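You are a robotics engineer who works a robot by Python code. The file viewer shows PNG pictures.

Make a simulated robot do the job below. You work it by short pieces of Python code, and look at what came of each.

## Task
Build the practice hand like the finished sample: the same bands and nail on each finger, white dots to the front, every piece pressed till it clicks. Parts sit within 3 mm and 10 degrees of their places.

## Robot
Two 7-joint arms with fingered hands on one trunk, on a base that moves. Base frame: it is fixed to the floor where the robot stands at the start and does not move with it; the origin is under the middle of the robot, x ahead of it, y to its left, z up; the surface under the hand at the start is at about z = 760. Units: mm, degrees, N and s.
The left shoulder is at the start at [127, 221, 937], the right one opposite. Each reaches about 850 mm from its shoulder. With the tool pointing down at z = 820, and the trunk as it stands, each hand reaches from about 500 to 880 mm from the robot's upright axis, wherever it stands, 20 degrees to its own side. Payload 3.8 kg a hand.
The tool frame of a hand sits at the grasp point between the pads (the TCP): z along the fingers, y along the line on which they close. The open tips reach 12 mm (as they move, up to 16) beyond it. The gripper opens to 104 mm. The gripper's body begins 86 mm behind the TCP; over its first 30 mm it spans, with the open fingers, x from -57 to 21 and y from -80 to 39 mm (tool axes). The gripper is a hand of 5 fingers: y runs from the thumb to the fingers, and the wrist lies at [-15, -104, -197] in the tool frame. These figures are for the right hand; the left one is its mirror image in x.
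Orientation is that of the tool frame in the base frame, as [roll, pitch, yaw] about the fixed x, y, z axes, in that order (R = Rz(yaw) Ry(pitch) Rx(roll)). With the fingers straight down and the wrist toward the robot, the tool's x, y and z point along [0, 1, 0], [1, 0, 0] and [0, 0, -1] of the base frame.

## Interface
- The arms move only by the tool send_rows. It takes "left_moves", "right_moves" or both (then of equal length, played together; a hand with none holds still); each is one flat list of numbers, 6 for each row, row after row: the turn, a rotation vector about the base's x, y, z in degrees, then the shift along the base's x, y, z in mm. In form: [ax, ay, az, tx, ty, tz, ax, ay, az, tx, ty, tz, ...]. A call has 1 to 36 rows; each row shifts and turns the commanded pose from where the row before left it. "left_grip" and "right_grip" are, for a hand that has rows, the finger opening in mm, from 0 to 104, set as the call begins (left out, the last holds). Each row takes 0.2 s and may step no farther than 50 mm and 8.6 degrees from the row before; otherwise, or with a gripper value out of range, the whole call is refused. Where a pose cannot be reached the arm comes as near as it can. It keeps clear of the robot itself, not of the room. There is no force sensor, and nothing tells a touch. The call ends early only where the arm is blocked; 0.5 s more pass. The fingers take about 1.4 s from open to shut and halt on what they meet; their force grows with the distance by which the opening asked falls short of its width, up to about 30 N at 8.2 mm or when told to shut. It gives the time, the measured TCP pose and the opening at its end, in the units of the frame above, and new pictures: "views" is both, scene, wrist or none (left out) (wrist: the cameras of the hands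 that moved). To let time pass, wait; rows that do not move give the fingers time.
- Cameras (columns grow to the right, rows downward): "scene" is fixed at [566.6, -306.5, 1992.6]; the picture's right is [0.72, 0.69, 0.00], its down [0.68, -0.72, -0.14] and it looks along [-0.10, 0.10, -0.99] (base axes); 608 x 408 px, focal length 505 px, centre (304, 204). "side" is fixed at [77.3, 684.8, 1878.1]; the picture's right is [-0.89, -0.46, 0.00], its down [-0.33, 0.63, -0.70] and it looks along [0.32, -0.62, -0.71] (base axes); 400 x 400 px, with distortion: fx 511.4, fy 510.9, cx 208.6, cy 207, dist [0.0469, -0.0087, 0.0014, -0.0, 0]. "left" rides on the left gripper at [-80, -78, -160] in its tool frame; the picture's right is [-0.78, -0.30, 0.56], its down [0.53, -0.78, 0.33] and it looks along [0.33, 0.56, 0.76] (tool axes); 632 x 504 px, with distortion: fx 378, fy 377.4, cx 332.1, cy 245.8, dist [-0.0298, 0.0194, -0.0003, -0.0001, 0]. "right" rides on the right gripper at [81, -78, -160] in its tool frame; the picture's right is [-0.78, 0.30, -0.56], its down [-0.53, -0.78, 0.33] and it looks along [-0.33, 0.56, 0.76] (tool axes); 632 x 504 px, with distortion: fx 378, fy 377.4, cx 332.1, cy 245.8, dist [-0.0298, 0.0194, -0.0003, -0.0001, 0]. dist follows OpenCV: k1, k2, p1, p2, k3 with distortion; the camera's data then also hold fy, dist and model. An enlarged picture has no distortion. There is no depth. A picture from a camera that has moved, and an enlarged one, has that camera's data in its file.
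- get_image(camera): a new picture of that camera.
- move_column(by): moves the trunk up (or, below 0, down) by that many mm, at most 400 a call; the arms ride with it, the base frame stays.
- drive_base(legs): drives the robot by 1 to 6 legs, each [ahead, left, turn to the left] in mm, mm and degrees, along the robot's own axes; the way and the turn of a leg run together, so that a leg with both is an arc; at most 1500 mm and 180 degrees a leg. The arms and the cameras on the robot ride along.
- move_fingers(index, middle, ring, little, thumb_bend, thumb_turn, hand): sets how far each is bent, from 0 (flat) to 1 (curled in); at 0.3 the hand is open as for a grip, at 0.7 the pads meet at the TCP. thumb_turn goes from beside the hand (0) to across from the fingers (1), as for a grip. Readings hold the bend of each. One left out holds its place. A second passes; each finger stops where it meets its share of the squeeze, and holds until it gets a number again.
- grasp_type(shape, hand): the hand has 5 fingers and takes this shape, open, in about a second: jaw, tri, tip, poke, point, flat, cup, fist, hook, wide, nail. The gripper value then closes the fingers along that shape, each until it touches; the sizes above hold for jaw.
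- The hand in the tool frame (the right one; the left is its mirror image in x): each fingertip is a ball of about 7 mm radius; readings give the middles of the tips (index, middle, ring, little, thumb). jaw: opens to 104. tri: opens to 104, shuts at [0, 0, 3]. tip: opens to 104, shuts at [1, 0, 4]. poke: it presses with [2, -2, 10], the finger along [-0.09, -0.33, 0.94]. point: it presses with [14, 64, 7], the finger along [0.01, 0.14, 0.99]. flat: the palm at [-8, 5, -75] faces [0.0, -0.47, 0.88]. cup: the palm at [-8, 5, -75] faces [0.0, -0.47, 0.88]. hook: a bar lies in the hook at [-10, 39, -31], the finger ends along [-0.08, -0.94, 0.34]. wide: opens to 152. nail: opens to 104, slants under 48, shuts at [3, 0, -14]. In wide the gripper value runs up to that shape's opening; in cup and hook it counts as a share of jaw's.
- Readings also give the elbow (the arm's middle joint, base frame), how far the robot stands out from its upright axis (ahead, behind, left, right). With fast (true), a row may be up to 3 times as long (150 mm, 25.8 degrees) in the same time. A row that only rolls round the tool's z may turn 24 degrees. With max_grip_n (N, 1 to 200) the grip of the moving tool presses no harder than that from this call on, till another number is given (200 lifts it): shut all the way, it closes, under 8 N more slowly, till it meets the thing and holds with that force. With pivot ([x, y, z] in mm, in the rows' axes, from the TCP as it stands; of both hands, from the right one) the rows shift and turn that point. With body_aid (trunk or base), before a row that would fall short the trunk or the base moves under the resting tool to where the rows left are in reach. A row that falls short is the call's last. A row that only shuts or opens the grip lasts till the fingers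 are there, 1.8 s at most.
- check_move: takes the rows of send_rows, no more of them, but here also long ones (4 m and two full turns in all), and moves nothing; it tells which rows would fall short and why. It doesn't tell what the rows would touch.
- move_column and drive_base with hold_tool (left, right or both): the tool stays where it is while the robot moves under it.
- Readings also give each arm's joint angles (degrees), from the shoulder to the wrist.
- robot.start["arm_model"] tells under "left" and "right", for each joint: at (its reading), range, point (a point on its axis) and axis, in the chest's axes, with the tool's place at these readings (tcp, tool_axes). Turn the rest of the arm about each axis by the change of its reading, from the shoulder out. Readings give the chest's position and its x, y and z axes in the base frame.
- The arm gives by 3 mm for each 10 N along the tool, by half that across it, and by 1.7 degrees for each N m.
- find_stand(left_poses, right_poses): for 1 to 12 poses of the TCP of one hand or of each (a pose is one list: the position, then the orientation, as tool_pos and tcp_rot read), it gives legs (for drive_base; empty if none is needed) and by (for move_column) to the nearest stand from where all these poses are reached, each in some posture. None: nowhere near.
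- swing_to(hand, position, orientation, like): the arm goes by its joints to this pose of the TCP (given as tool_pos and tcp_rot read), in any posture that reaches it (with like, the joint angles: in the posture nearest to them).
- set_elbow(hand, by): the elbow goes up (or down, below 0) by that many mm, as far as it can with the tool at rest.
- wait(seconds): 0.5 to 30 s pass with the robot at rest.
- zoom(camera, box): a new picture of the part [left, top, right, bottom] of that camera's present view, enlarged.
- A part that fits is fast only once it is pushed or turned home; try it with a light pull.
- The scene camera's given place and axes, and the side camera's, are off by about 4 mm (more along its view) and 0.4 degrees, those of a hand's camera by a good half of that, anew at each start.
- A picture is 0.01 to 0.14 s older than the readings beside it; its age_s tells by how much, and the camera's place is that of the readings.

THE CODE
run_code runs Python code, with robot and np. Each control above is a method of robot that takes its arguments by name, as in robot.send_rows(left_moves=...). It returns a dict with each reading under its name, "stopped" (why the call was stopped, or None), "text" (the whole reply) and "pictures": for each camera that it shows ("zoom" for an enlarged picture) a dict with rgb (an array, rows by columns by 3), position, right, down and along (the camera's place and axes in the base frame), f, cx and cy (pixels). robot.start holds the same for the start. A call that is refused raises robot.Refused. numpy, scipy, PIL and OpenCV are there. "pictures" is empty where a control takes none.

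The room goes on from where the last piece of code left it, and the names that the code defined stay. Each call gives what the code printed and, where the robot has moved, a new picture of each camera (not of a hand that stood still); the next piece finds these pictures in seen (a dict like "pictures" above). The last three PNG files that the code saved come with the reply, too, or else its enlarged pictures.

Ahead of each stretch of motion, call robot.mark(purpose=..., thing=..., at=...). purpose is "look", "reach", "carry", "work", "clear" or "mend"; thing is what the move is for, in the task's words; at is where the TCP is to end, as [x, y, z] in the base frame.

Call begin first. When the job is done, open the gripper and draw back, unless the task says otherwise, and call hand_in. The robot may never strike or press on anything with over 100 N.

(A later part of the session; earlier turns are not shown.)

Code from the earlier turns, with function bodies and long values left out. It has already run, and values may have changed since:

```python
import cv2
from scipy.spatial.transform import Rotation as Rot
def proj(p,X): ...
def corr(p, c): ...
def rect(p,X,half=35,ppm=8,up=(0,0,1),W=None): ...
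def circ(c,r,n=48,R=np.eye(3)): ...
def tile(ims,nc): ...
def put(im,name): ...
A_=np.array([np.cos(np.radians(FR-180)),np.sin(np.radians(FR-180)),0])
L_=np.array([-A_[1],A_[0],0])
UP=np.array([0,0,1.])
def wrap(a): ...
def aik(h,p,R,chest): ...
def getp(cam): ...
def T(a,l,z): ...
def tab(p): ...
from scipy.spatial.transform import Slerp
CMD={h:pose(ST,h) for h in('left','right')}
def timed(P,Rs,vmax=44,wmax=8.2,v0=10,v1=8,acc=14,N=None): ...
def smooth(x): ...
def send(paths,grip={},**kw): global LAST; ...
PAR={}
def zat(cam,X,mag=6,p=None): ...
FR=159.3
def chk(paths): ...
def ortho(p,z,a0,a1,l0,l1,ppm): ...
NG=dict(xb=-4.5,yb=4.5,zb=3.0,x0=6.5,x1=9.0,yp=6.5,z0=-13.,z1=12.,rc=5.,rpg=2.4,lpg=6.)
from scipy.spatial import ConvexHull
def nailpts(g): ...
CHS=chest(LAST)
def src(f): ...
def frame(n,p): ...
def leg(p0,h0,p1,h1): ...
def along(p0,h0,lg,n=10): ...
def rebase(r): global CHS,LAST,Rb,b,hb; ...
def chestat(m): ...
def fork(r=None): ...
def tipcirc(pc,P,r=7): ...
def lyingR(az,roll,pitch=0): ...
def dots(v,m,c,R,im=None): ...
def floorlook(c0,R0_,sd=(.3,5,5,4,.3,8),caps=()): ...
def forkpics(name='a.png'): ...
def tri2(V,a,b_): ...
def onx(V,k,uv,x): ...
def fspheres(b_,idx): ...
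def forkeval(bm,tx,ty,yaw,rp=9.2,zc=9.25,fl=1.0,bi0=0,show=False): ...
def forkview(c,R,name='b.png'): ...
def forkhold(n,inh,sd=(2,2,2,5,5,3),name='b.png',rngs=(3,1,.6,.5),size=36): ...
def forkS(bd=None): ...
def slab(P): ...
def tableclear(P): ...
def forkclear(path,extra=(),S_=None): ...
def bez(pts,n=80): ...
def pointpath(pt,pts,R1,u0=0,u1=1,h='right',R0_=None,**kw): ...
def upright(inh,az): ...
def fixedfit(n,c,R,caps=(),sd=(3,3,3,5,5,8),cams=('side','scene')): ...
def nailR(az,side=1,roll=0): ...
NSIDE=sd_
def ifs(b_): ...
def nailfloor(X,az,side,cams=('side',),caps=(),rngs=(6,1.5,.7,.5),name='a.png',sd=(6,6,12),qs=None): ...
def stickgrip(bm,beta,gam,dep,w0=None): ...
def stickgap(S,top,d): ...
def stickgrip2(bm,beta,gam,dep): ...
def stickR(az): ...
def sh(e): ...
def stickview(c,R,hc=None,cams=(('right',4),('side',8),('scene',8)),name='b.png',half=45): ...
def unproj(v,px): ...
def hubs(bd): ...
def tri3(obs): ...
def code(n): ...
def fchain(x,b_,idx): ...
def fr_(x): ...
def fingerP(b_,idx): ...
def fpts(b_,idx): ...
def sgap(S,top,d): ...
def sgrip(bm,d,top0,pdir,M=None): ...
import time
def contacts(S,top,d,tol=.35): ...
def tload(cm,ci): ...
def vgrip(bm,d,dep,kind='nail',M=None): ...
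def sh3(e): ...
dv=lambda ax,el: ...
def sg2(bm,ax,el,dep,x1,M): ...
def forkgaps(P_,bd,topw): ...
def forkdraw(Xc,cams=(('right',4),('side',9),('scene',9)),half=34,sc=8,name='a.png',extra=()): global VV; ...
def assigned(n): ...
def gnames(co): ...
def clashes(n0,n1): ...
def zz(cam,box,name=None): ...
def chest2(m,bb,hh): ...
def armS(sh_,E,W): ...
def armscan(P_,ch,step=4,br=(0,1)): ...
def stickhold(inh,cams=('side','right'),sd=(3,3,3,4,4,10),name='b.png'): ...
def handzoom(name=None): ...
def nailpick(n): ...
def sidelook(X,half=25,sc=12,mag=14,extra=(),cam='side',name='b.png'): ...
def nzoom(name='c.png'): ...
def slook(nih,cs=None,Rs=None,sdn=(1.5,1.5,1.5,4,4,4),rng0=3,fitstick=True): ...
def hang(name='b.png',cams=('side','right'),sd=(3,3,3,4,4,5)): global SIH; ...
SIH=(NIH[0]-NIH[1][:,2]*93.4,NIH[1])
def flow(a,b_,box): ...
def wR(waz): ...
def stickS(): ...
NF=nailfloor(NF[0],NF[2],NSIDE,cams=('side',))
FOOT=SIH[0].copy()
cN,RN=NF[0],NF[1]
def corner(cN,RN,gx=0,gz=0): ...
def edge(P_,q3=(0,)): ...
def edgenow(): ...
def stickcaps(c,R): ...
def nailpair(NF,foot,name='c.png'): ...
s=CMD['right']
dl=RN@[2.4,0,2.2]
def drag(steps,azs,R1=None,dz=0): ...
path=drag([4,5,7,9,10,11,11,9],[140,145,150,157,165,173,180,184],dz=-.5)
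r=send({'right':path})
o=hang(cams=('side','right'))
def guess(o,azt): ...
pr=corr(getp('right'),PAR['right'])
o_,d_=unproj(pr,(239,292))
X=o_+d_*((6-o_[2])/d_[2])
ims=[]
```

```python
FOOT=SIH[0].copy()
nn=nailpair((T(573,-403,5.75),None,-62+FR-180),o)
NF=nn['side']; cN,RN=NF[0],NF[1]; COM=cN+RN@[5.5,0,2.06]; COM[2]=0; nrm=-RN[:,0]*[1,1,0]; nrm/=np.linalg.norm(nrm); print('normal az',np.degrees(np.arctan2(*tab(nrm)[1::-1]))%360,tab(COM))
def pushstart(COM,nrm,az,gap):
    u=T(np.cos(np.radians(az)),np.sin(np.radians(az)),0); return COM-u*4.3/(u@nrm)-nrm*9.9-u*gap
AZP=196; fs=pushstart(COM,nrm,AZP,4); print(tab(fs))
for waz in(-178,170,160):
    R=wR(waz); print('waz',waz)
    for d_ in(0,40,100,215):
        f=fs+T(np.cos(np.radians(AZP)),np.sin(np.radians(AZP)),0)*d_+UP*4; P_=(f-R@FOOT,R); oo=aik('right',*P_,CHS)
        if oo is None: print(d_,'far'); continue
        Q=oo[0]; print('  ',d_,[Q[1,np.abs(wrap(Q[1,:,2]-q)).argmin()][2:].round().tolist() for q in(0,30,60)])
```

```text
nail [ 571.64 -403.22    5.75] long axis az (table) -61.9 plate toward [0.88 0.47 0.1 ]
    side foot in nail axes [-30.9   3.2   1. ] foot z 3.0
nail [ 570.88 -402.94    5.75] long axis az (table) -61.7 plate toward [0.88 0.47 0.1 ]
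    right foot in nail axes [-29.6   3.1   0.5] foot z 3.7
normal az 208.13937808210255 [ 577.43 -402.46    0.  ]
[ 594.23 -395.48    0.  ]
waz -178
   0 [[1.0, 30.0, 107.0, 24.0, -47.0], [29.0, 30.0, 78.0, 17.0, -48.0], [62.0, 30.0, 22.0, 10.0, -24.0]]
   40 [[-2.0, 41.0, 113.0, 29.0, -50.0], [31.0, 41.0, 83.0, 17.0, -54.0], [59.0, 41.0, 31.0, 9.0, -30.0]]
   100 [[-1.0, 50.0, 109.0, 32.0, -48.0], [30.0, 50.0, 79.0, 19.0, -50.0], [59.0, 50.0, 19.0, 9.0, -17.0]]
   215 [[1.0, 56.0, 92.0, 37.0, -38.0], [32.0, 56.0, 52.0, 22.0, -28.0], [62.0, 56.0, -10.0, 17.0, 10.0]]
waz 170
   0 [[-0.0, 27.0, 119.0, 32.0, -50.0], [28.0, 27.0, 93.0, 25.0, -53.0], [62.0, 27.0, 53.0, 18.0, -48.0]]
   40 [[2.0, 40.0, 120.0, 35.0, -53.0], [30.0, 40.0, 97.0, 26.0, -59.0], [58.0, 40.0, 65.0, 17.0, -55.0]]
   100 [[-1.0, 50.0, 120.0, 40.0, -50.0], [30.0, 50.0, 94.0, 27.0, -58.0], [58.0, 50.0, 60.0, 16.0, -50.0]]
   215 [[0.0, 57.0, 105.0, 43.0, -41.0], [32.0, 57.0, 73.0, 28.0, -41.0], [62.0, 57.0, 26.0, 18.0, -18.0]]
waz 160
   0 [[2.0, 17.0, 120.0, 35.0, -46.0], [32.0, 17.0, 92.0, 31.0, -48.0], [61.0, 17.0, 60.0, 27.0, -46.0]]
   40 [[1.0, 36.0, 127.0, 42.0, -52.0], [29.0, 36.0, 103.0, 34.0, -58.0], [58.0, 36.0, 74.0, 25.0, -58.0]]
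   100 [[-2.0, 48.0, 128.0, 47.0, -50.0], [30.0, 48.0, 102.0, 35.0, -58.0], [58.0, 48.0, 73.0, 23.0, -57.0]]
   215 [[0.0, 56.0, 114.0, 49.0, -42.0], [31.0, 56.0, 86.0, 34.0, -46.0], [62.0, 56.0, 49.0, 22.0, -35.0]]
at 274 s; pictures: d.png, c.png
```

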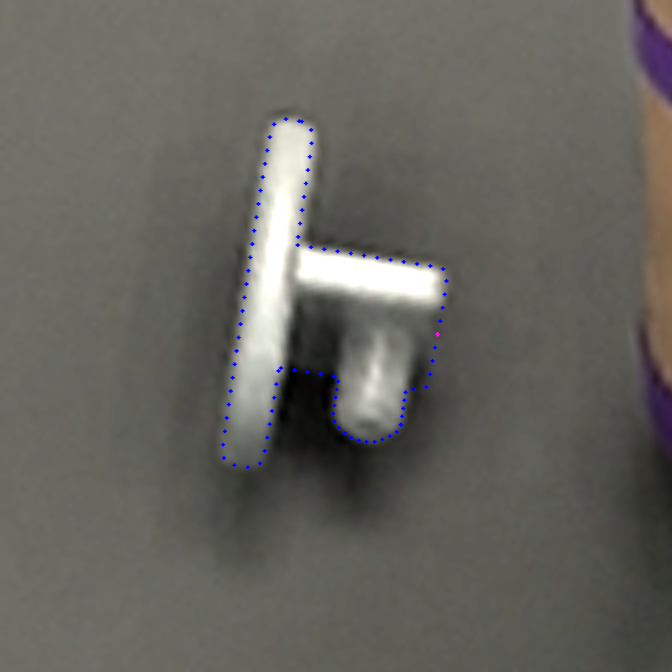

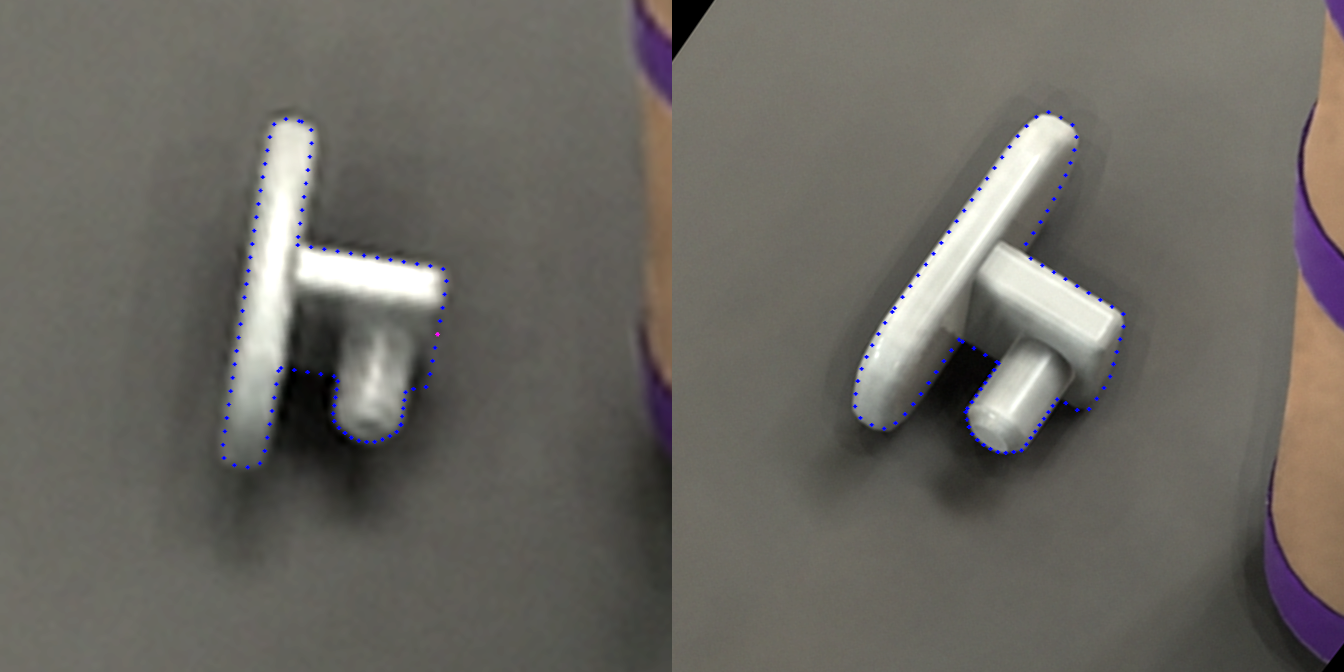

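```python
s=CMD['right']; f0=s[0]+s[1]@FOOT; errF=(o['side'][0]+o['right'][0])/2-f0; print('true-cmd',tab(errF)); errF[2]=-0.5
R1=wR(173); fe=fs-errF+UP*4.0
X=np.r_[np.linspace(f0,f0+UP*12,10)[:-1],bez([f0+UP*12,f0+UP*26,fe+UP*26,fe+UP*12]),np.linspace(fe+UP*12,fe,10)[1:]]
u=smooth(np.clip((np.arange(len(X))-8)/75,0,1)); Rs=Slerp([0,1],Rot.from_matrix([s[1],R1]))(u).as_matrix(); path=timed(X-Rs@FOOT,Rs,vmax=20,v0=8,v1=4,acc=6,wmax=5)
print([tab(x[0]+x[1]@FOOT).round().tolist() for x in path]); assert chk({'right':path})
robot.mark(purpose='mend',thing='white nail (set the finger behind it again)',at=[float(x) for x in path[-1][0]])
r=send({'right':path}); edgenow(); o=hang(cams=('side','right')); nn=nailpair(NF,o)
```

```text
true-cmd [-2.12 -1.49  1.11]
[[547.0, -417.0, 12.0], [555.0, -413.0, 22.0], [572.0, -405.0, 26.0], [587.0, -398.0, 25.0], [596.0, -394.0, 18.0], [596.0, -394.0, 10.0], [596.0, -394.0, 5.0]]
right t 276.1 tab [ 582.2  -393.29  113.6 ] head -11.6 err [-0.27 -1.92 -0.89] rot [-0.39 -0.28  0.09] open 6.2 q [ 31.  14.   5.  27. 111.  29. -50.] chest z 892.2
elbow [ 317. -439.  587.] edge clearance 35
stick foot [ 599.28 -395.9     5.6 ] axis [-2.29  0.58 57.25] dot rel 171.1 sd [1.19 1.19 2.46 0.14 0.18 1.36]
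    side foot in tool [  3.4   4.1 110.4] top [ 1.3 12.4 17.4] L 326.7
stick foot [ 598.11 -395.95    4.75] axis [-1.94  0.52 57.26] dot rel 174.0 sd [0.25 0.19 0.65 0.08 0.1  0.39]
    right foot in tool [  3.1   2.9 111.1] top [ 1.1 11.7 18.1] L 326.9
nail [ 571.51 -403.28    5.75] long axis az (table) -62.4 plate toward [0.88 0.46 0.1 ]
    side foot in nail axes [27.9 -2.9  6.3] foot z 5.6
nail [ 571.13 -403.15    5.75] long axis az (table) -61.4 plate toward [0.87 0.48 0.1 ]
    right foot in nail axes [27.  -2.8  6.6] foot z 4.7
at 277 s; pictures: scene, right, side, a.png, d.png, c.png
```

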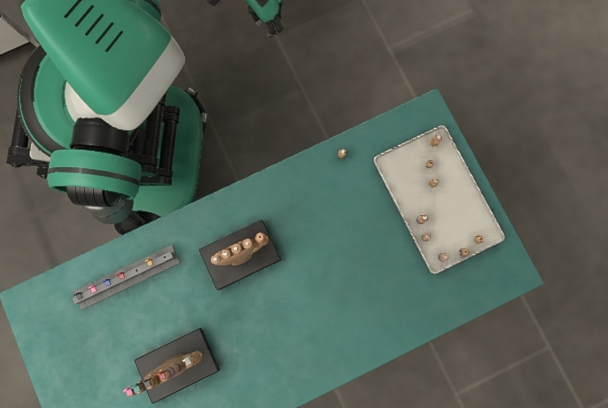

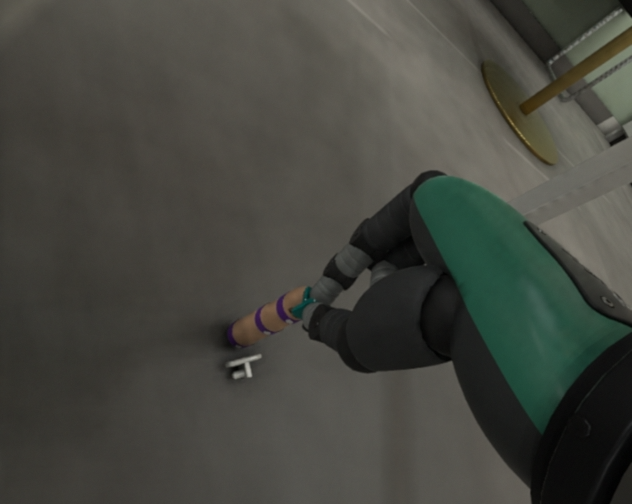

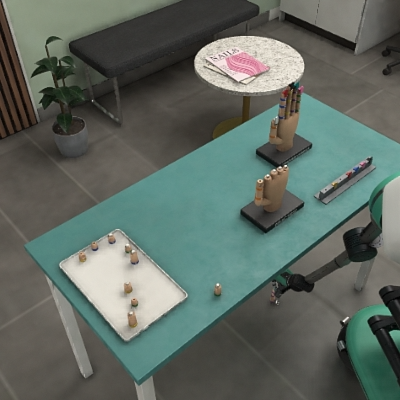

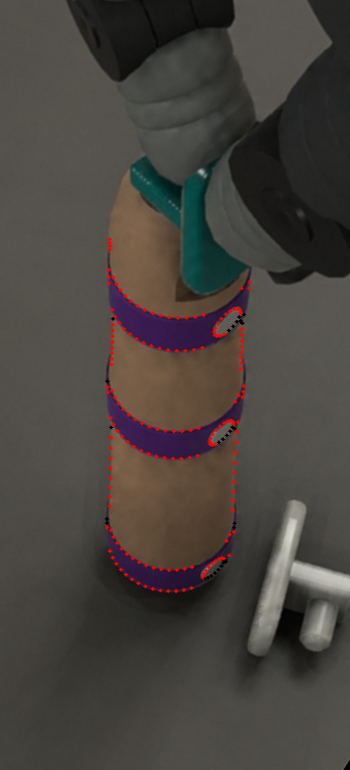

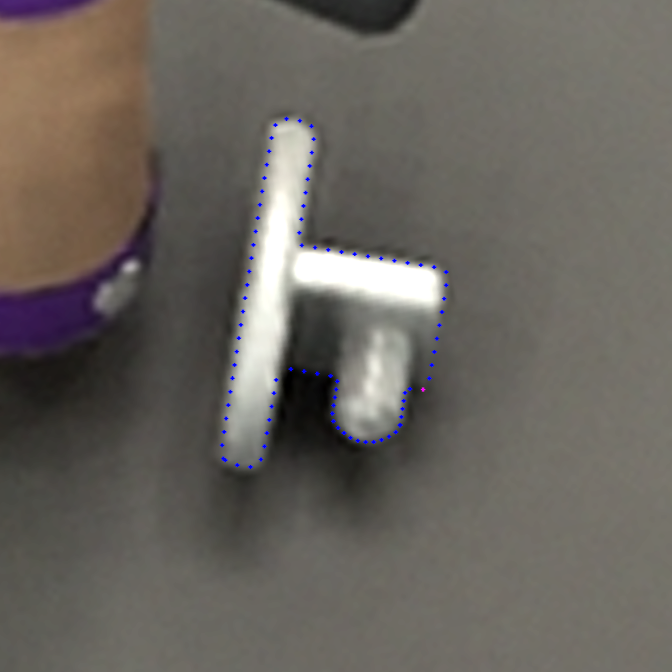

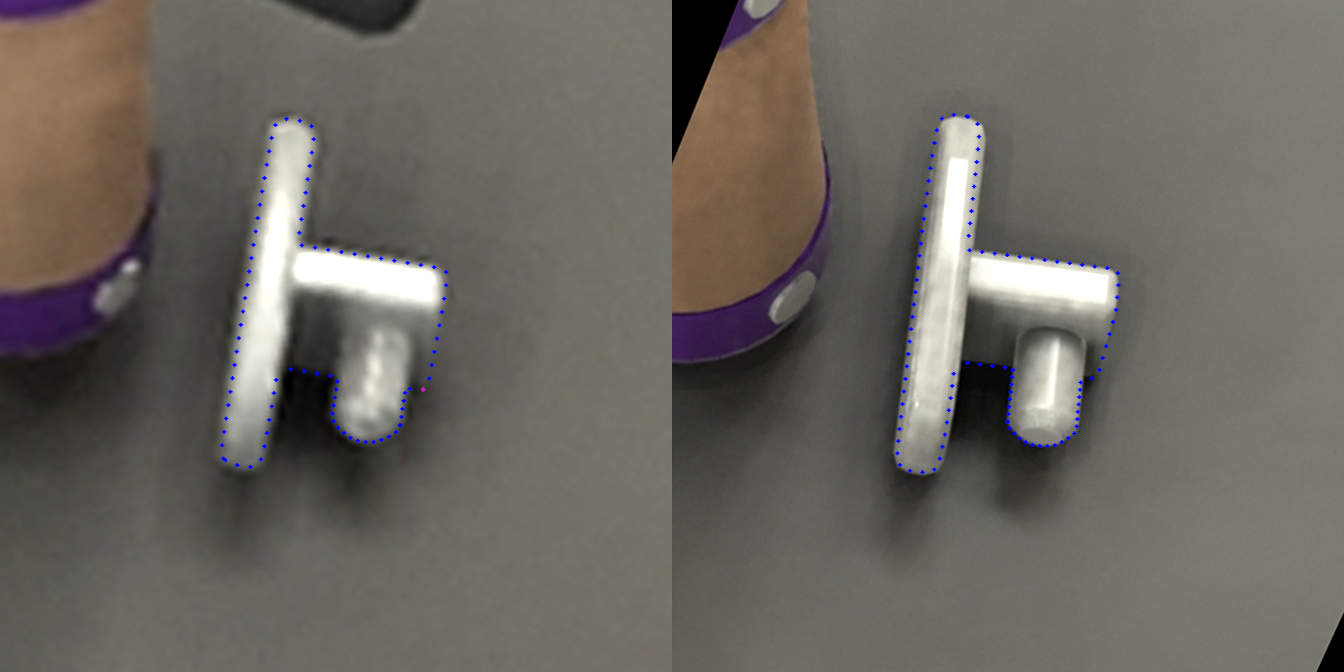

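```python
FOOT=SIH[0].copy(); dl=RN@[-6.7,0,-3.3]; azd=np.degrees(np.arctan2(*tab(dl)[1::-1]))
path=drag([4,3.4,5,8,10,11,10,6],[azd,azd]+[AZP]*6,dz=-1.0); assert chk({'right':path})
robot.mark(purpose='mend',thing='white nail (draw it out from under the table)',at=[float(x) for x in T(385,-452,112)])
r=send({'right':path}); edgenow(); o=hang(cams=('side','right'))
def guess2(o,azt,loc=(19.7,0,3)):
    R=nailR(azt+FR-180,NSIDE,6*NSIDE); c=o['side'][0]-R@np.array(loc); c[2]=5.75; return c,R,azt+FR-180
nn=nailpair(guess2(o,-62),o)
```

```text
right t 278.8 tab [ 524.36 -407.99  113.9 ] head -12.1 err [-2.65 -2.6   0.41] rot [ 0.   -0.36 -0.31] open 6.2 q [ 19.  10.   7.  43. 113.  33. -53.] chest z 892.2
elbow [ 264. -483.  586.] edge clearance 59
stick foot [ 545.06 -409.38    4.71] axis [-3.22 -0.05 57.21] dot rel 172.4 sd [0.99 1.29 2.49 0.14 0.16 1.21]
    side foot in tool [  2.2   4.4 110.3] top [-0.3 11.7 17.3] L 326.7
stick foot [ 545.73 -407.7     3.96] axis [-3.19 -0.2  57.21] dot rel 173.7 sd [0.23 0.21 0.68 0.08 0.1  0.39]
    right foot in tool [  4.    4.6 111.1] top [ 1.3 12.  18. ] L 327.5
nail [ 535.29 -416.6     5.75] long axis az (table) -57.6 plate toward [0.84 0.53 0.1 ]
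    side foot in nail axes [12.  -1.3 -0.9] foot z 4.7
nail [ 533.4  -419.1     5.75] long axis az (table) -63.5 plate toward [0.89 0.44 0.1 ]
    right foot in nail axes [16.  -1.7 -4.7] foot z 4.0
at 279 s; pictures: scene, right, side, a.png, d.png, c.png
```

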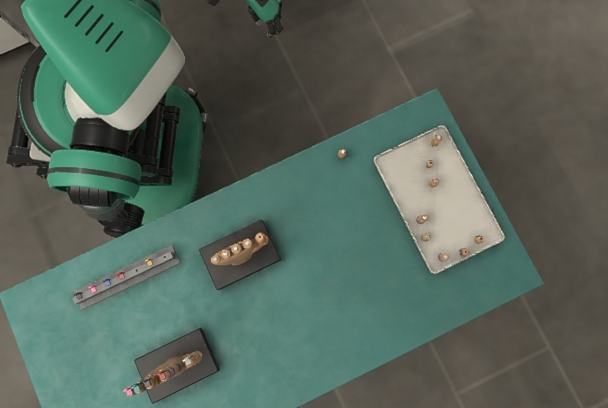

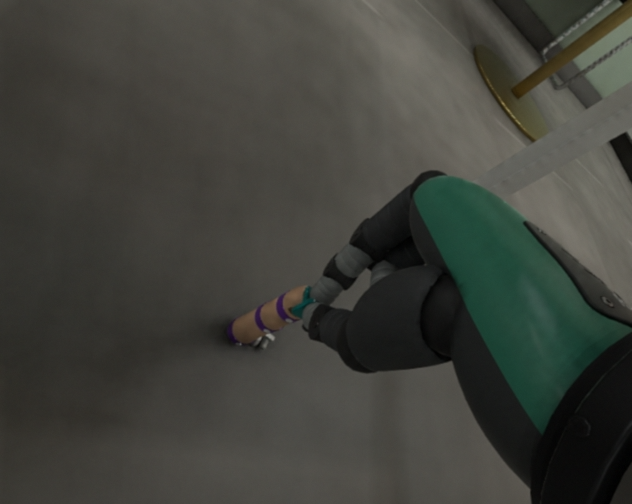

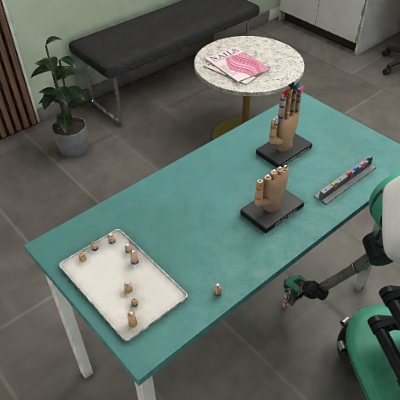

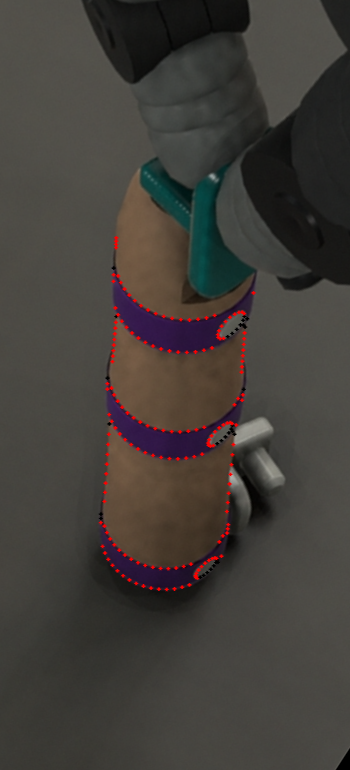

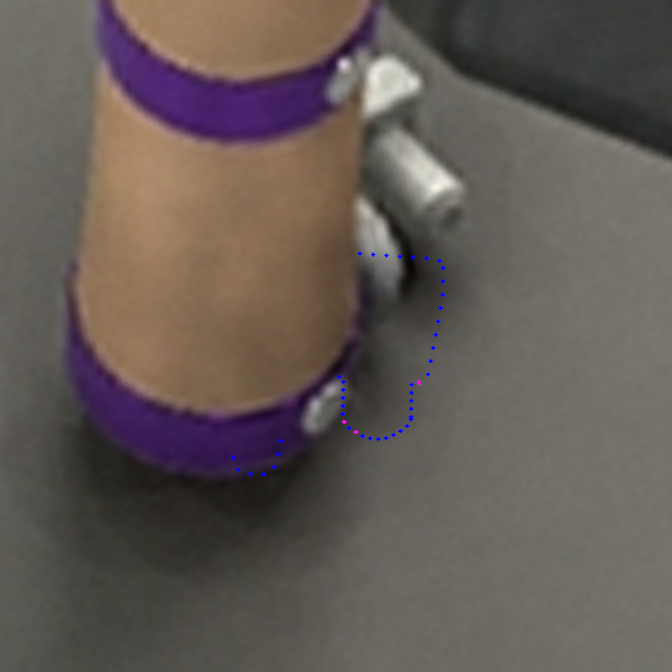

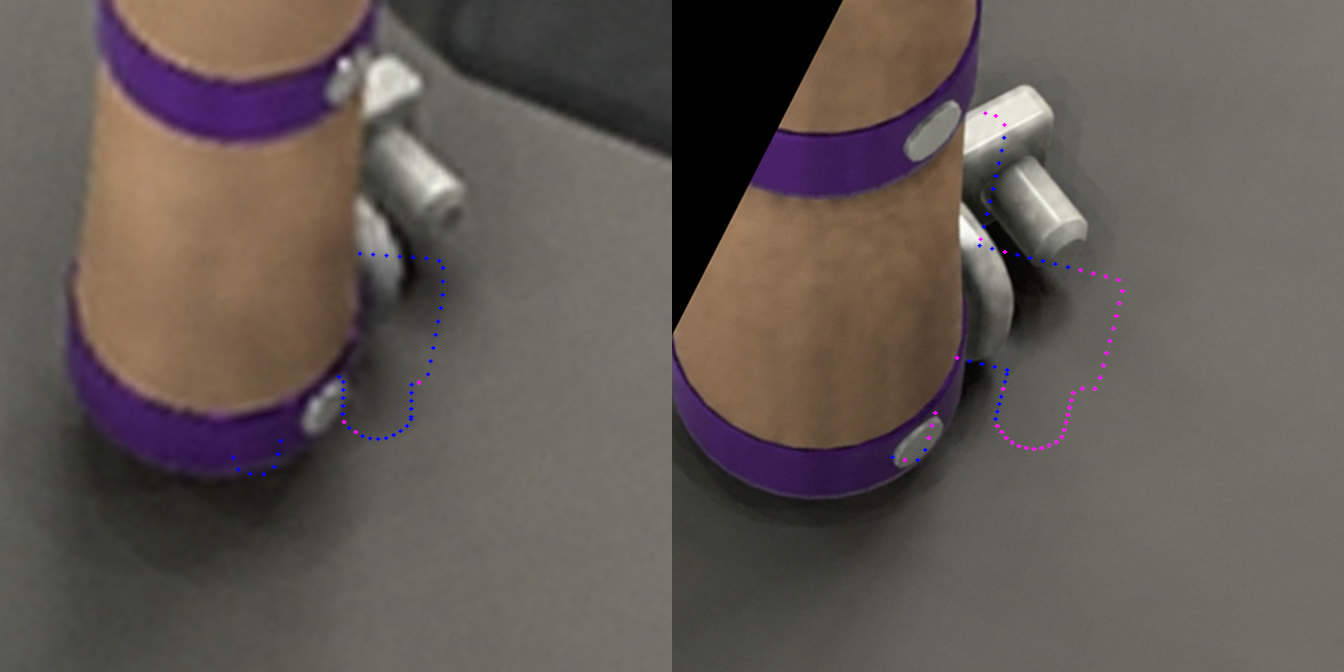

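```python
nn=nailpair(guess2(o,-20,(19.7,0,-5)),o); nn=nailpair(nn['right'],o)
```

```text
nail [ 546.13 -430.8     5.75] long axis az (table) -21.0 plate toward [0.36 0.93 0.1 ]
    side foot in nail axes [19.5 -2.  -8.7] foot z 4.7
nail [ 547.11 -427.9     5.75] long axis az (table) -21.3 plate toward [0.36 0.93 0.1 ]
    right foot in nail axes [18.2 -1.9 -8.6] foot z 4.0
nail [ 544.66 -424.4     5.75] long axis az (table) -25.7 plate toward [0.43 0.9  0.1 ]
    side foot in nail axes [13.6 -1.4 -6.2] foot z 4.7
nail [ 546.94 -427.77    5.75] long axis az (table) -22.0 plate toward [0.37 0.92 0.1 ]
    right foot in nail axes [18.  -1.9 -8.7] foot z 4.0
at 279 s; pictures: d.png, c.png
```

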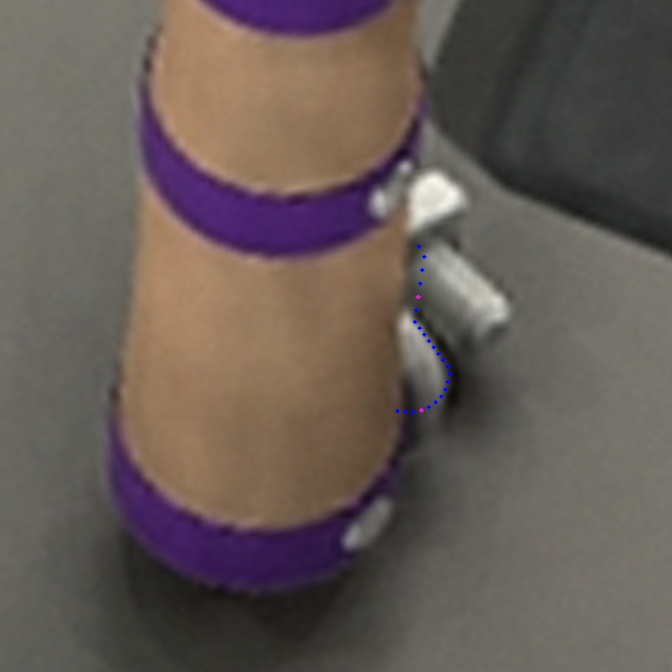

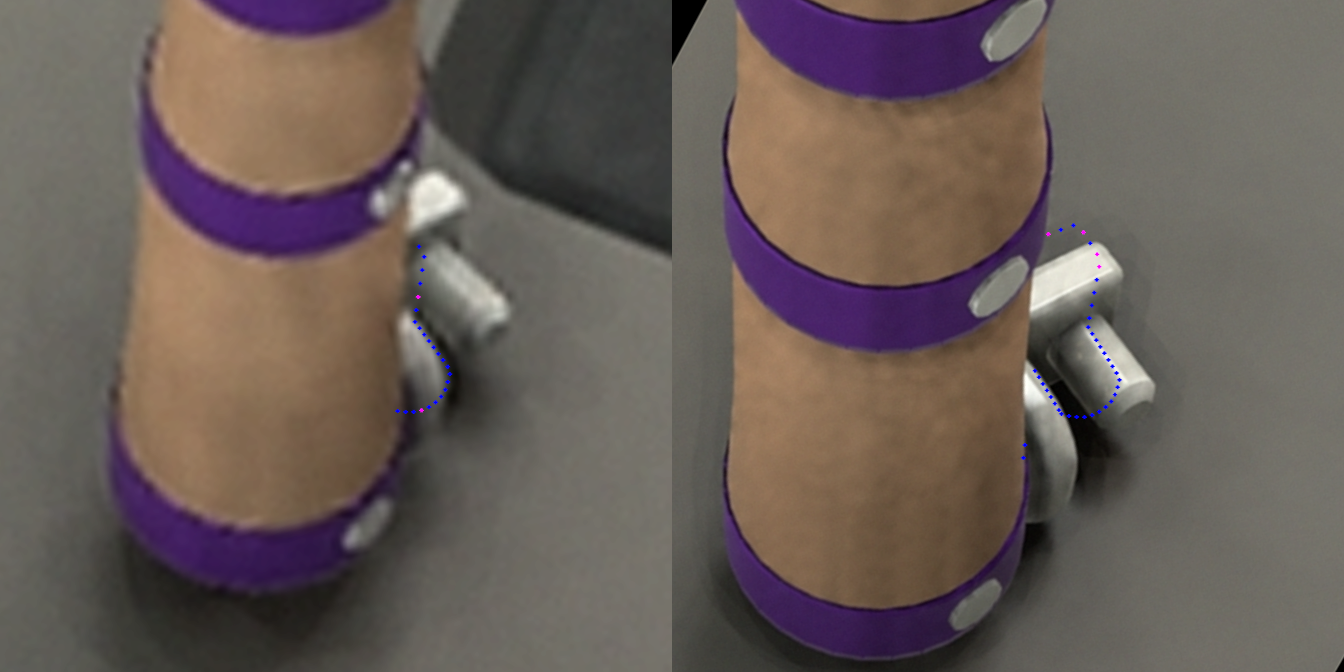

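```python
RECT=np.array([[6.85,9.8,-10.0,16.0],[-4.1,6.85,0,3.85],[-2.45,2.45,-7.5,0]])
def pushsim(st,fp,mu,rho,cf=(5.5,2.06),ds=.25,yaw=None):
    """st (N,3): origin a,l and azimuth of the nail's z; fp (N,K,2) foot waypoints; vectorised over N"""
    st=np.array(st,float); N=len(st); mu=np.broadcast_to(mu,N); rho=np.broadcast_to(rho,N); cf=np.broadcast_to(cf,(N,2))
    th=np.radians(st[:,2]); ax=lambda th:(np.c_[-np.sin(th),np.cos(th)],np.c_[np.cos(th),np.sin(th)])
    ex,ez=ax(th); c=st[:,:2]+ex*cf[:,:1]+ez*cf[:,1:]; cr=lambda a,b:a[:,0]*b[:,1]-a[:,1]*b[:,0]; perp=lambda a:np.c_[-a[:,1],a[:,0]]
    for k in range(fp.shape[1]-1):
        n_=max(1,int(np.linalg.norm(fp[:,k+1]-fp[:,k],axis=1).max()/ds)); v=(fp[:,k+1]-fp[:,k])/n_; dy=0 if yaw is None else np.radians(yaw[k+1]-yaw[k])/n_
        for i in range(n_):
            f=fp[:,k]+v*(i+1); ex,ez=ax(th); o_=c-ex*cf[:,:1]-ez*cf[:,1:]; lx=((f-o_)*ex).sum(1); lz=((f-o_)*ez).sum(1); cs=[]
            for R_ in RECT:
                q=o_+ex*np.clip(lx,R_[0],R_[1])[:,None]+ez*np.clip(lz,R_[2],R_[3])[:,None]; d=np.linalg.norm(q-f,axis=1); cs.append([q-c,(q-f)/d[:,None],9.9-d,np.zeros(N),np.zeros(N)])
            if max(x[2].max() for x in cs)<=0: continue
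            dc=np.zeros((N,2)); dt=np.zeros(N)
            for it in range(8):
                for x in cs:
                    r_,n,pen=x[:3]; t=perp(n); an=cr(r_,n); at=cr(r_,t)
                    ln=np.maximum(0,x[3]+(pen-((dc*n).sum(1)+dt*an))/(1+an**2/rho**2)); dl=ln-x[3]; x[3]=ln; dc+=n*dl[:,None]; dt+=an*dl/rho**2
                    lt=np.clip(x[4]+((v*t).sum(1)+dy*9.9-((dc*t).sum(1)+dt*at))/(1+at**2/rho**2),-mu*ln,mu*ln); dl=lt-x[4]; x[4]=lt; dc+=t*dl[:,None]; dt+=at*dl/rho**2
            c=c+dc; th=th+dt
    ex,ez=ax(th); return np.c_[c-ex*cf[:,:1]-ez*cf[:,1:],np.degrees(th)]
def wp(f0,steps,azs): return np.array(f0)+np.r_[[[0,0]],np.cumsum([[s*np.cos(np.radians(a)),s*np.sin(np.radians(a))] for s,a in zip(steps,azs)],0)]
MU=np.array([0.05,.15,.25,.35,.5,.8]*2); RH=np.array([6.]*6+[9.]*6)
f1=wp((613.3,-433.5),[4,5,7,9,10,11,11,9],[140,145,150,157,165,173,180,184]); f2=np.array([(598.7,-395.9),(592,-395.6),(545.4,-408.5)])
print(np.c_[MU,RH,pushsim([(595.2,-426.5,-4)]*12,np.repeat(f1[None],12,0),MU,RH),pushsim([(571.4,-403.2,-62)]*12,np.repeat(f2[None],12,0),MU,RH)].round(1))
print('seen (571.5,-403.2,-62) and (545.1,-428.4,-24)')
```

```text
[[   0.     6.   571.7 -402.3  -71.2  553.  -427.8    2.8]
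 [   0.2    6.   565.7 -402.1  -68.   543.8 -428.2   -8.5]
 [   0.2    6.   560.  -402.2  -66.2  530.7 -421.9  -40.8]
 [   0.4    6.   554.2 -402.5  -64.5  527.1 -416.6  -55.9]
 [   0.5    6.   545.8 -404.6  -53.3  527.1 -416.6  -55.9]
 [   0.8    6.   538.4 -411.9  -11.8  527.1 -416.6  -55.9]
 [   0.     9.   567.9 -401.9  -63.4  547.8 -429.   -10.5]
 [   0.2    9.   561.8 -401.9  -61.3  538.3 -426.9  -25. ]
 [   0.2    9.   555.9 -402.2  -59.8  528.7 -419.2  -50.5]
 [   0.4    9.   549.9 -402.8  -58.   527.1 -416.5  -56.5]
 [   0.5    9.   542.9 -406.4  -41.3  527.1 -416.5  -56.5]
 [   0.8    9.   538.2 -412.5   -9.2  527.1 -416.5  -56.5]]
seen (571.5,-403.2,-62) and (545.1,-428.4,-24)
at 279 s; pictures: none, as the robot has not moved
```

```python
exec(src(pushsim).replace('range(8)','range(4)').replace('ds=.25','ds=.6'))
GOAL=np.array([400.,-440.]); rng_=np.random.default_rng(1)
def comof(st): th=np.radians(st[:,2]); return st[:,:2]+np.c_[-np.sin(th),np.cos(th)]*5.5+np.c_[np.cos(th),np.sin(th)]*2.06
def plan_push(st0,f0,K=6,smax=13,pop=110,P=14,iters=12,init=None,sdst=(.7,.7,3),verbose=True):
    g=GOAL-comof(np.array([st0]))[0]; g/=np.linalg.norm(g)
    mean=np.tile(g*8,(K,1)) if init is None else np.array(init,float); sd=np.full((K,2),7. if init is None else 4.)
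    for it in range(iters):
        mu=rng_.uniform(.04,.18,P); rho=rng_.uniform(5.5,9.5,P); bias=rng_.normal(0,1.1,(P,1,2)); nz=rng_.normal(0,.7,(P,K,2)); s0=np.array(st0)+rng_.normal(0,1,(P,3))*sdst
        D=mean+sd*rng_.normal(0,1,(pop,K,2)); D[0]=mean; ln=np.linalg.norm(D,axis=2,keepdims=True); D*=np.minimum(1,smax/ln)
        W=np.cumsum(D,1); W[:,:-1]=.7*W[:,:-1]+.15*W[:,1:]+.15*np.concatenate([np.zeros((pop,1,2)),W[:,:-2]],1)
        fp=np.concatenate([np.zeros((pop,P,1,2)),W[:,None]+bias[None]+nz[None]],2)+np.array(f0)
        e=pushsim(np.tile(s0,(pop,1)),fp.reshape(pop*P,K+1,2),np.tile(mu,pop),np.tile(rho,pop)); c=comof(e); fe=fp[:,:,-1].reshape(-1,2)
        v=c-fe; ang=np.degrees(np.arccos(np.clip(v@g/np.linalg.norm(v,axis=1),-1,1))); face=np.abs(wrap(e[:,2]-90-np.degrees(np.arctan2(g[1],g[0]))))
        cost=np.linalg.norm(c-GOAL,axis=1)+.3*ang+.12*np.minimum(face,70); cost=cost.reshape(pop,P); sc=cost.mean(1)+.6*cost.std(1)+.04*np.linalg.norm(D,axis=2).sum(1)
        el=np.argsort(sc)[:12]; mean=D[el].mean(0); sd=.6*sd+.4*(D[el].std(0)+.5)
    E=e.reshape(pop,P,3)[0]
    if verbose: print('steps',mean.round(1).tolist()); print('ends com',comof(E).mean(0).round(1),'sd',comof(E).std(0).round(1),'az',E[:,2].round().tolist(),'score',sc[0].round(1))
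    return mean,E
t0=time.time(); ST0=(545.1,-428.4,-24); F0=(545.5,-408.3)
D1,E1=plan_push(ST0,F0,K=8,init=[(11,-3),(8,-5),(-3,-9),(-8,-7),(-10,-3),(-11,0),(-11,-1),(-11,-2)]); print(time.time()-t0)
```

```text
steps [[10.7, -2.0], [9.9, -3.9], [3.5, -9.3], [-10.8, -5.1], [-10.5, 1.2], [-8.5, -2.3], [-9.5, 1.5], [-4.7, -1.1]]
ends com [ 512.4 -428.4] sd [3.5 5.2] az [-90.0, -99.0, -116.0, -124.0, -138.0, -97.0, -107.0, -99.0, -145.0, -70.0, -130.0, -99.0, -93.0, -87.0] score 136.0
5.243791818618774
at 279 s; pictures: none, as the robot has not moved
```

```python
P=60; mu=rng_.uniform(.04,.18,P); rho=rng_.uniform(5.5,9.5,P)
for amp,adv in((0,6),(4,4),(4,7),(6,4),(6,7),(6,10),(8,5),(8,8),(8,12),(10,6),(10,10)):
    K=int(110/adv); W=np.c_[-adv*np.arange(K+1),amp*(-1.)**np.arange(K+1)]; W[0,1]=0
    fp=W[None]+np.array([536,-430])+rng_.normal(0,1.3,(P,1,2))+rng_.normal(0,.7,(P,K+1,2)); s0=np.array([514,-428,-90])+rng_.normal(0,1,(P,3))*[.7,.7,12]
    e=pushsim(s0,fp,mu,rho); c=comof(e); print(amp,adv,'com a percentiles',np.percentile(c[:,0],[10,50,90]).round(),'l sd',c[:,1].std().round(1),'foot ends',fp[0,-1].round())
```

```text
0 6 com a percentiles [416. 452. 481.] l sd 14.3 foot ends [ 429. -429.]
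4 4 com a percentiles [450. 476. 486.] l sd 18.9 foot ends [ 429. -431.]
4 7 com a percentiles [445. 477. 493.] l sd 17.1 foot ends [ 430. -436.]
6 4 com a percentiles [456. 476. 490.] l sd 20.2 foot ends [ 429. -434.]
6 7 com a percentiles [452. 477. 493.] l sd 18.1 foot ends [ 428. -438.]
6 10 com a percentiles [453. 478. 491.] l sd 16.1 foot ends [ 425. -435.]
8 5 com a percentiles [455. 474. 490.] l sd 19.2 foot ends [ 426. -422.]
8 8 com a percentiles [456. 478. 491.] l sd 17.9 foot ends [ 431. -438.]
8 12 com a percentiles [459. 482. 496.] l sd 15.6 foot ends [ 428. -439.]
10 6 com a percentiles [456. 473. 491.] l sd 19.9 foot ends [ 430. -419.]
10 10 com a percentiles [461. 486. 497.] l sd 14.6 foot ends [ 424. -439.]
at 279 s; pictures: none, as the robot has not moved
```

```python
NPT=[P_[ConvexHull(P_).vertices] for P_ in nailpts(NG)[:3]]
def findnail(o,guess,rad=22,name='c.png',azs=None):
    """silhouette search for the white nail lying on its side, in the hand and side cameras"""
    views=[]; Xg=T(guess[0],guess[1],6)
    for cam,mag in(('right',3.5),('side',8)):
        q=zat(cam,Xg,mag=mag)
        if q is None: continue
        pc=corr(q,PAR[cam]); v=rect(pc,Xg,rad+22,3); im=v['rgb'].astype(float); g=im.min(2); sat=im.max(2)-g; bg=np.median(g[g>5])
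        w=np.clip((g-bg*1.12)/(bg*.25),-.6,1); w[sat>.16*im.max(2)+4]=0; w[g<=5]=0
        occ=np.zeros(g.shape,np.uint8)
        if o is not None:
            c,R=o[cam]; cv2.fillConvexPoly(occ,cv2.convexHull(proj(v,np.r_[circ(c,10.9,R=R),circ(c+R@UP*110,10.9,R=R)]).astype(np.int32)),1)
        w[occ>0]=0; views.append((v,w.astype(np.float32)))
    best=[]
    aa=np.arange(-rad,rad+.1,.5); GA,GL=np.meshgrid(aa,aa,indexing='ij'); XX=Xg+GA[...,None]*A_+GL[...,None]*L_-UP*.25
    for az in (np.arange(-180,180,4) if azs is None else azs):
        R=nailR(az+FR-180,NSIDE,6*NSIDE); tot=0
        for (v,w),wt in zip(views,(1,.6)):
            k=np.zeros((121,121),np.uint8); c0=proj(v,Xg[None]-UP*.25)[0]
            for P_ in NPT: cv2.fillConvexPoly(k,cv2.convexHull(np.round((proj(v,P_@R.T+Xg-UP*.25)-c0+60)*16).astype(np.int32)),1,8,4)
            sc=cv2.filter2D(w,-1,k.astype(np.float32),borderType=cv2.BORDER_CONSTANT); uv=proj(v,XX.reshape(-1,3)).reshape(*GA.shape,2).astype(np.float32); tot=tot+wt*cv2.remap(sc,uv[...,0],uv[...,1],cv2.INTER_LINEAR)
        j=np.unravel_index(tot.argmax(),tot.shape); best.append((tot[j],guess[0]+GA[j],guess[1]+GL[j],az))
    best.sort(reverse=True); s_,a_,l_,az=best[0]; c=T(a_,l_,5.75); R=nailR(az+FR-180,NSIDE,6*NSIDE); ims=[]
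    for v,w in views:
        im=cv2.resize(np.clip(v['rgb']*1.5,0,255).astype(np.uint8),None,fx=2.5,fy=2.5,interpolation=cv2.INTER_CUBIC)
        for P_ in NPT: cv2.polylines(im,[cv2.convexHull(np.round((proj(v,P_@R.T+c)+.5)*2.5).astype(np.int32))],True,(255,0,0),1,cv2.LINE_AA)
        ims.append(im)
    put(tile(ims,2),name); st=np.array([a_,l_,az]); print('nail',st.round(1),'com',comof(st[None])[0].round(1),'score',round(float(s_)))
    if o is not None: print('   foot',footof(o).round(1),'in nail axes',(R.T@(T(*footof(o),5.75)-c)).round(1)[[0,2]])
    return st
def footof(o): return tab(.3*o['side'][0]+.7*o['right'][0])[:2]
ST0=findnail(o,(545,-428))
```

```text
nail [ 523. -450.  144.] com [ 518.1 -453.2] score 342
   foot [ 545.5 -408.2] in nail axes [-46.8   6.3]
at 279 s; pictures: c.png
```

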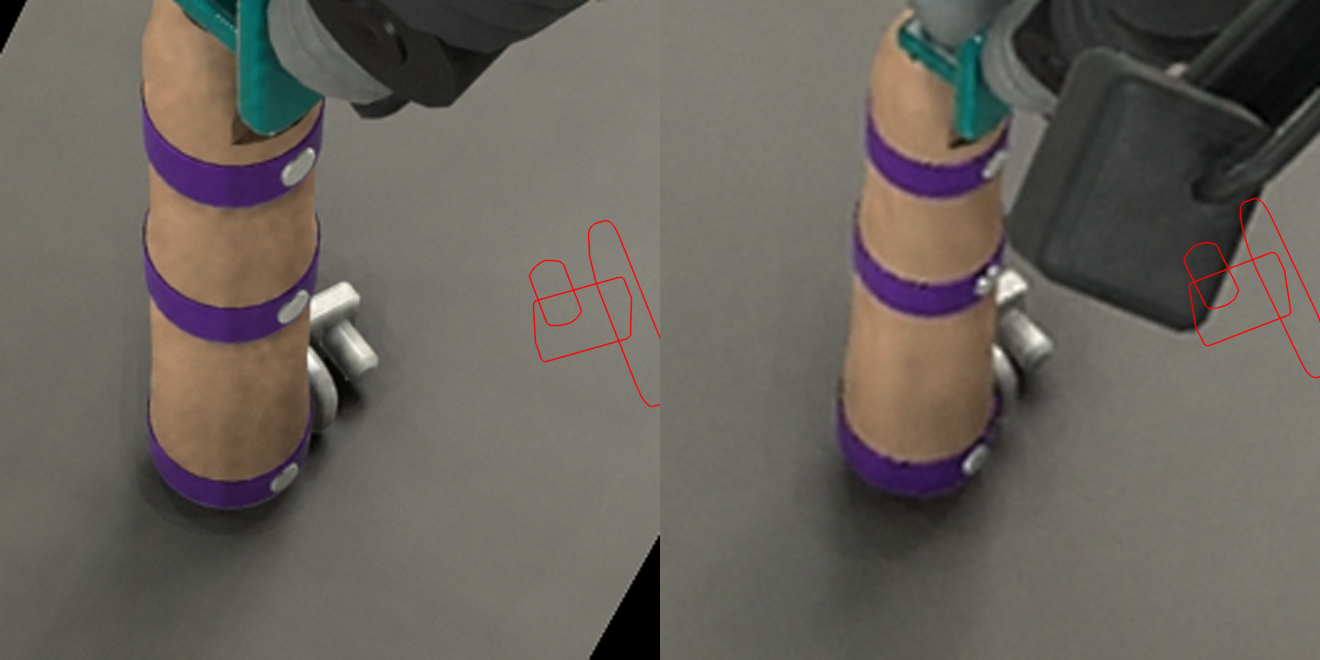

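```python
s_=src(findnail).replace("bg=np.median(g[g>5])","gg=np.where((sat>.16*im.max(2)+4)|(g<=5),np.median(g[g>5]),g); bg=cv2.medianBlur(gg.astype(np.uint8),75).astype(float)+1")
FINDNAIL_SRC=s_; exec(s_)
ST0=findnail(o,(545,-428))
```

```text
nail [ 557. -427.  156.] com [ 552.9 -431.2] score 107
   foot [ 545.5 -408.2] in nail axes [-12.4  18.1]
at 279 s; pictures: c.png
```

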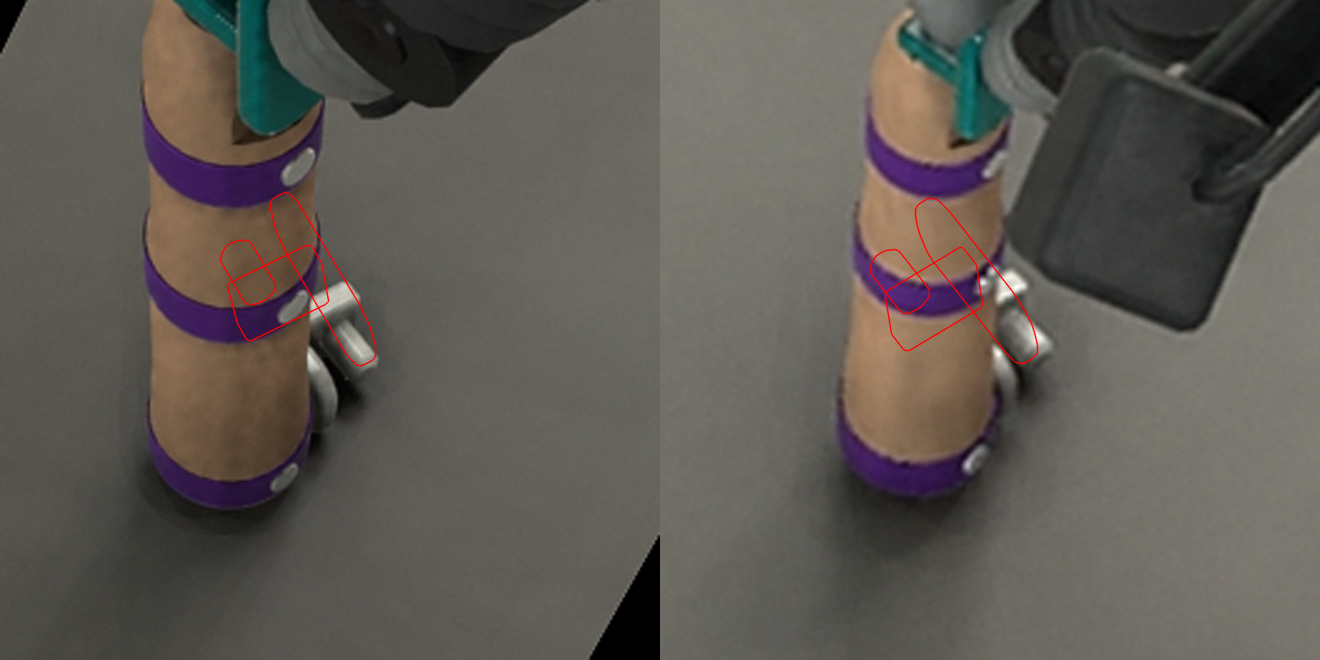

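```python
ST0=findnail(o,(545,-428),rad=5,azs=np.arange(-40,-8,2))
```

```text
nail [ 546. -430.  -20.] com [ 549.8 -425.5] score 124
   foot [ 545.5 -408.2] in nail axes [20.2 -7.9]
at 279 s; pictures: c.png
```

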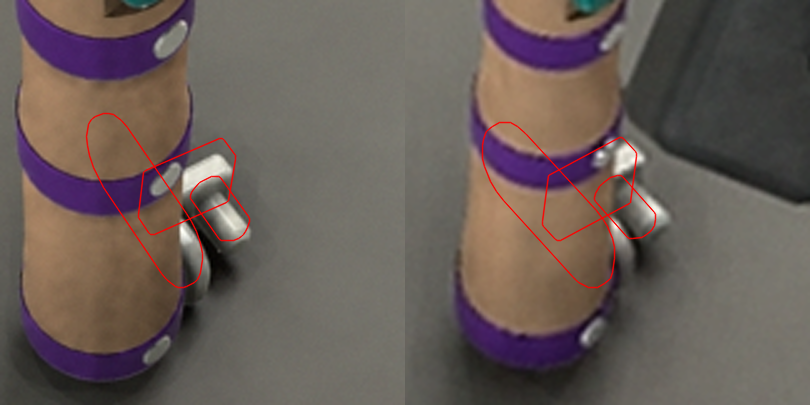

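```python
def footpath(steps,dz=0):
    s=CMD['right']; W=np.cumsum(np.array(steps,float),0); return [(s[0]+T(w[0],w[1],dz*(i+1)/len(W)),s[1]) for i,w in enumerate(W)]
path=footpath([(3,4),(10,1),(11,-4),(3,-3)]); assert chk({'right':path})
r=send({'right':path}); o=hang(cams=('side','right'))
ST0=findnail(o,(545,-428),rad=14)
```

```text
right t 279.9 tab [ 552.37 -407.99  113.5 ] head -12.1 err [-1.64 -0.6   0.01] rot [ 0.1  -0.38 -0.31] open 6.2 q [ 23.  12.   7.  37. 112.  31. -53.] chest z 892.2
stick foot [ 570.56 -411.35    5.23] axis [-2.77  0.3  57.23] dot rel 173.7 sd [0.98 1.3  2.5  0.14 0.16 1.23]
    side foot in tool [  2.9   4.1 111.2] top [ 1.  11.8 18.1] L 327.3
stick foot [ 570.69 -411.24    4.86] axis [-2.61  0.15 57.24] dot rel 172.2 sd [0.21 0.21 0.66 0.08 0.09 0.38]
    right foot in tool [  3.    4.1 111.5] top [ 1.  12.2 18.5] L 327.7
nail [ 544. -431.  -20.] com [ 547.8 -426.5] score 1100
   foot [ 570.7 -411.3] in nail axes [27.5 18.3]
at 281 s; pictures: scene, right, side, b.png, a.png, c.png
```

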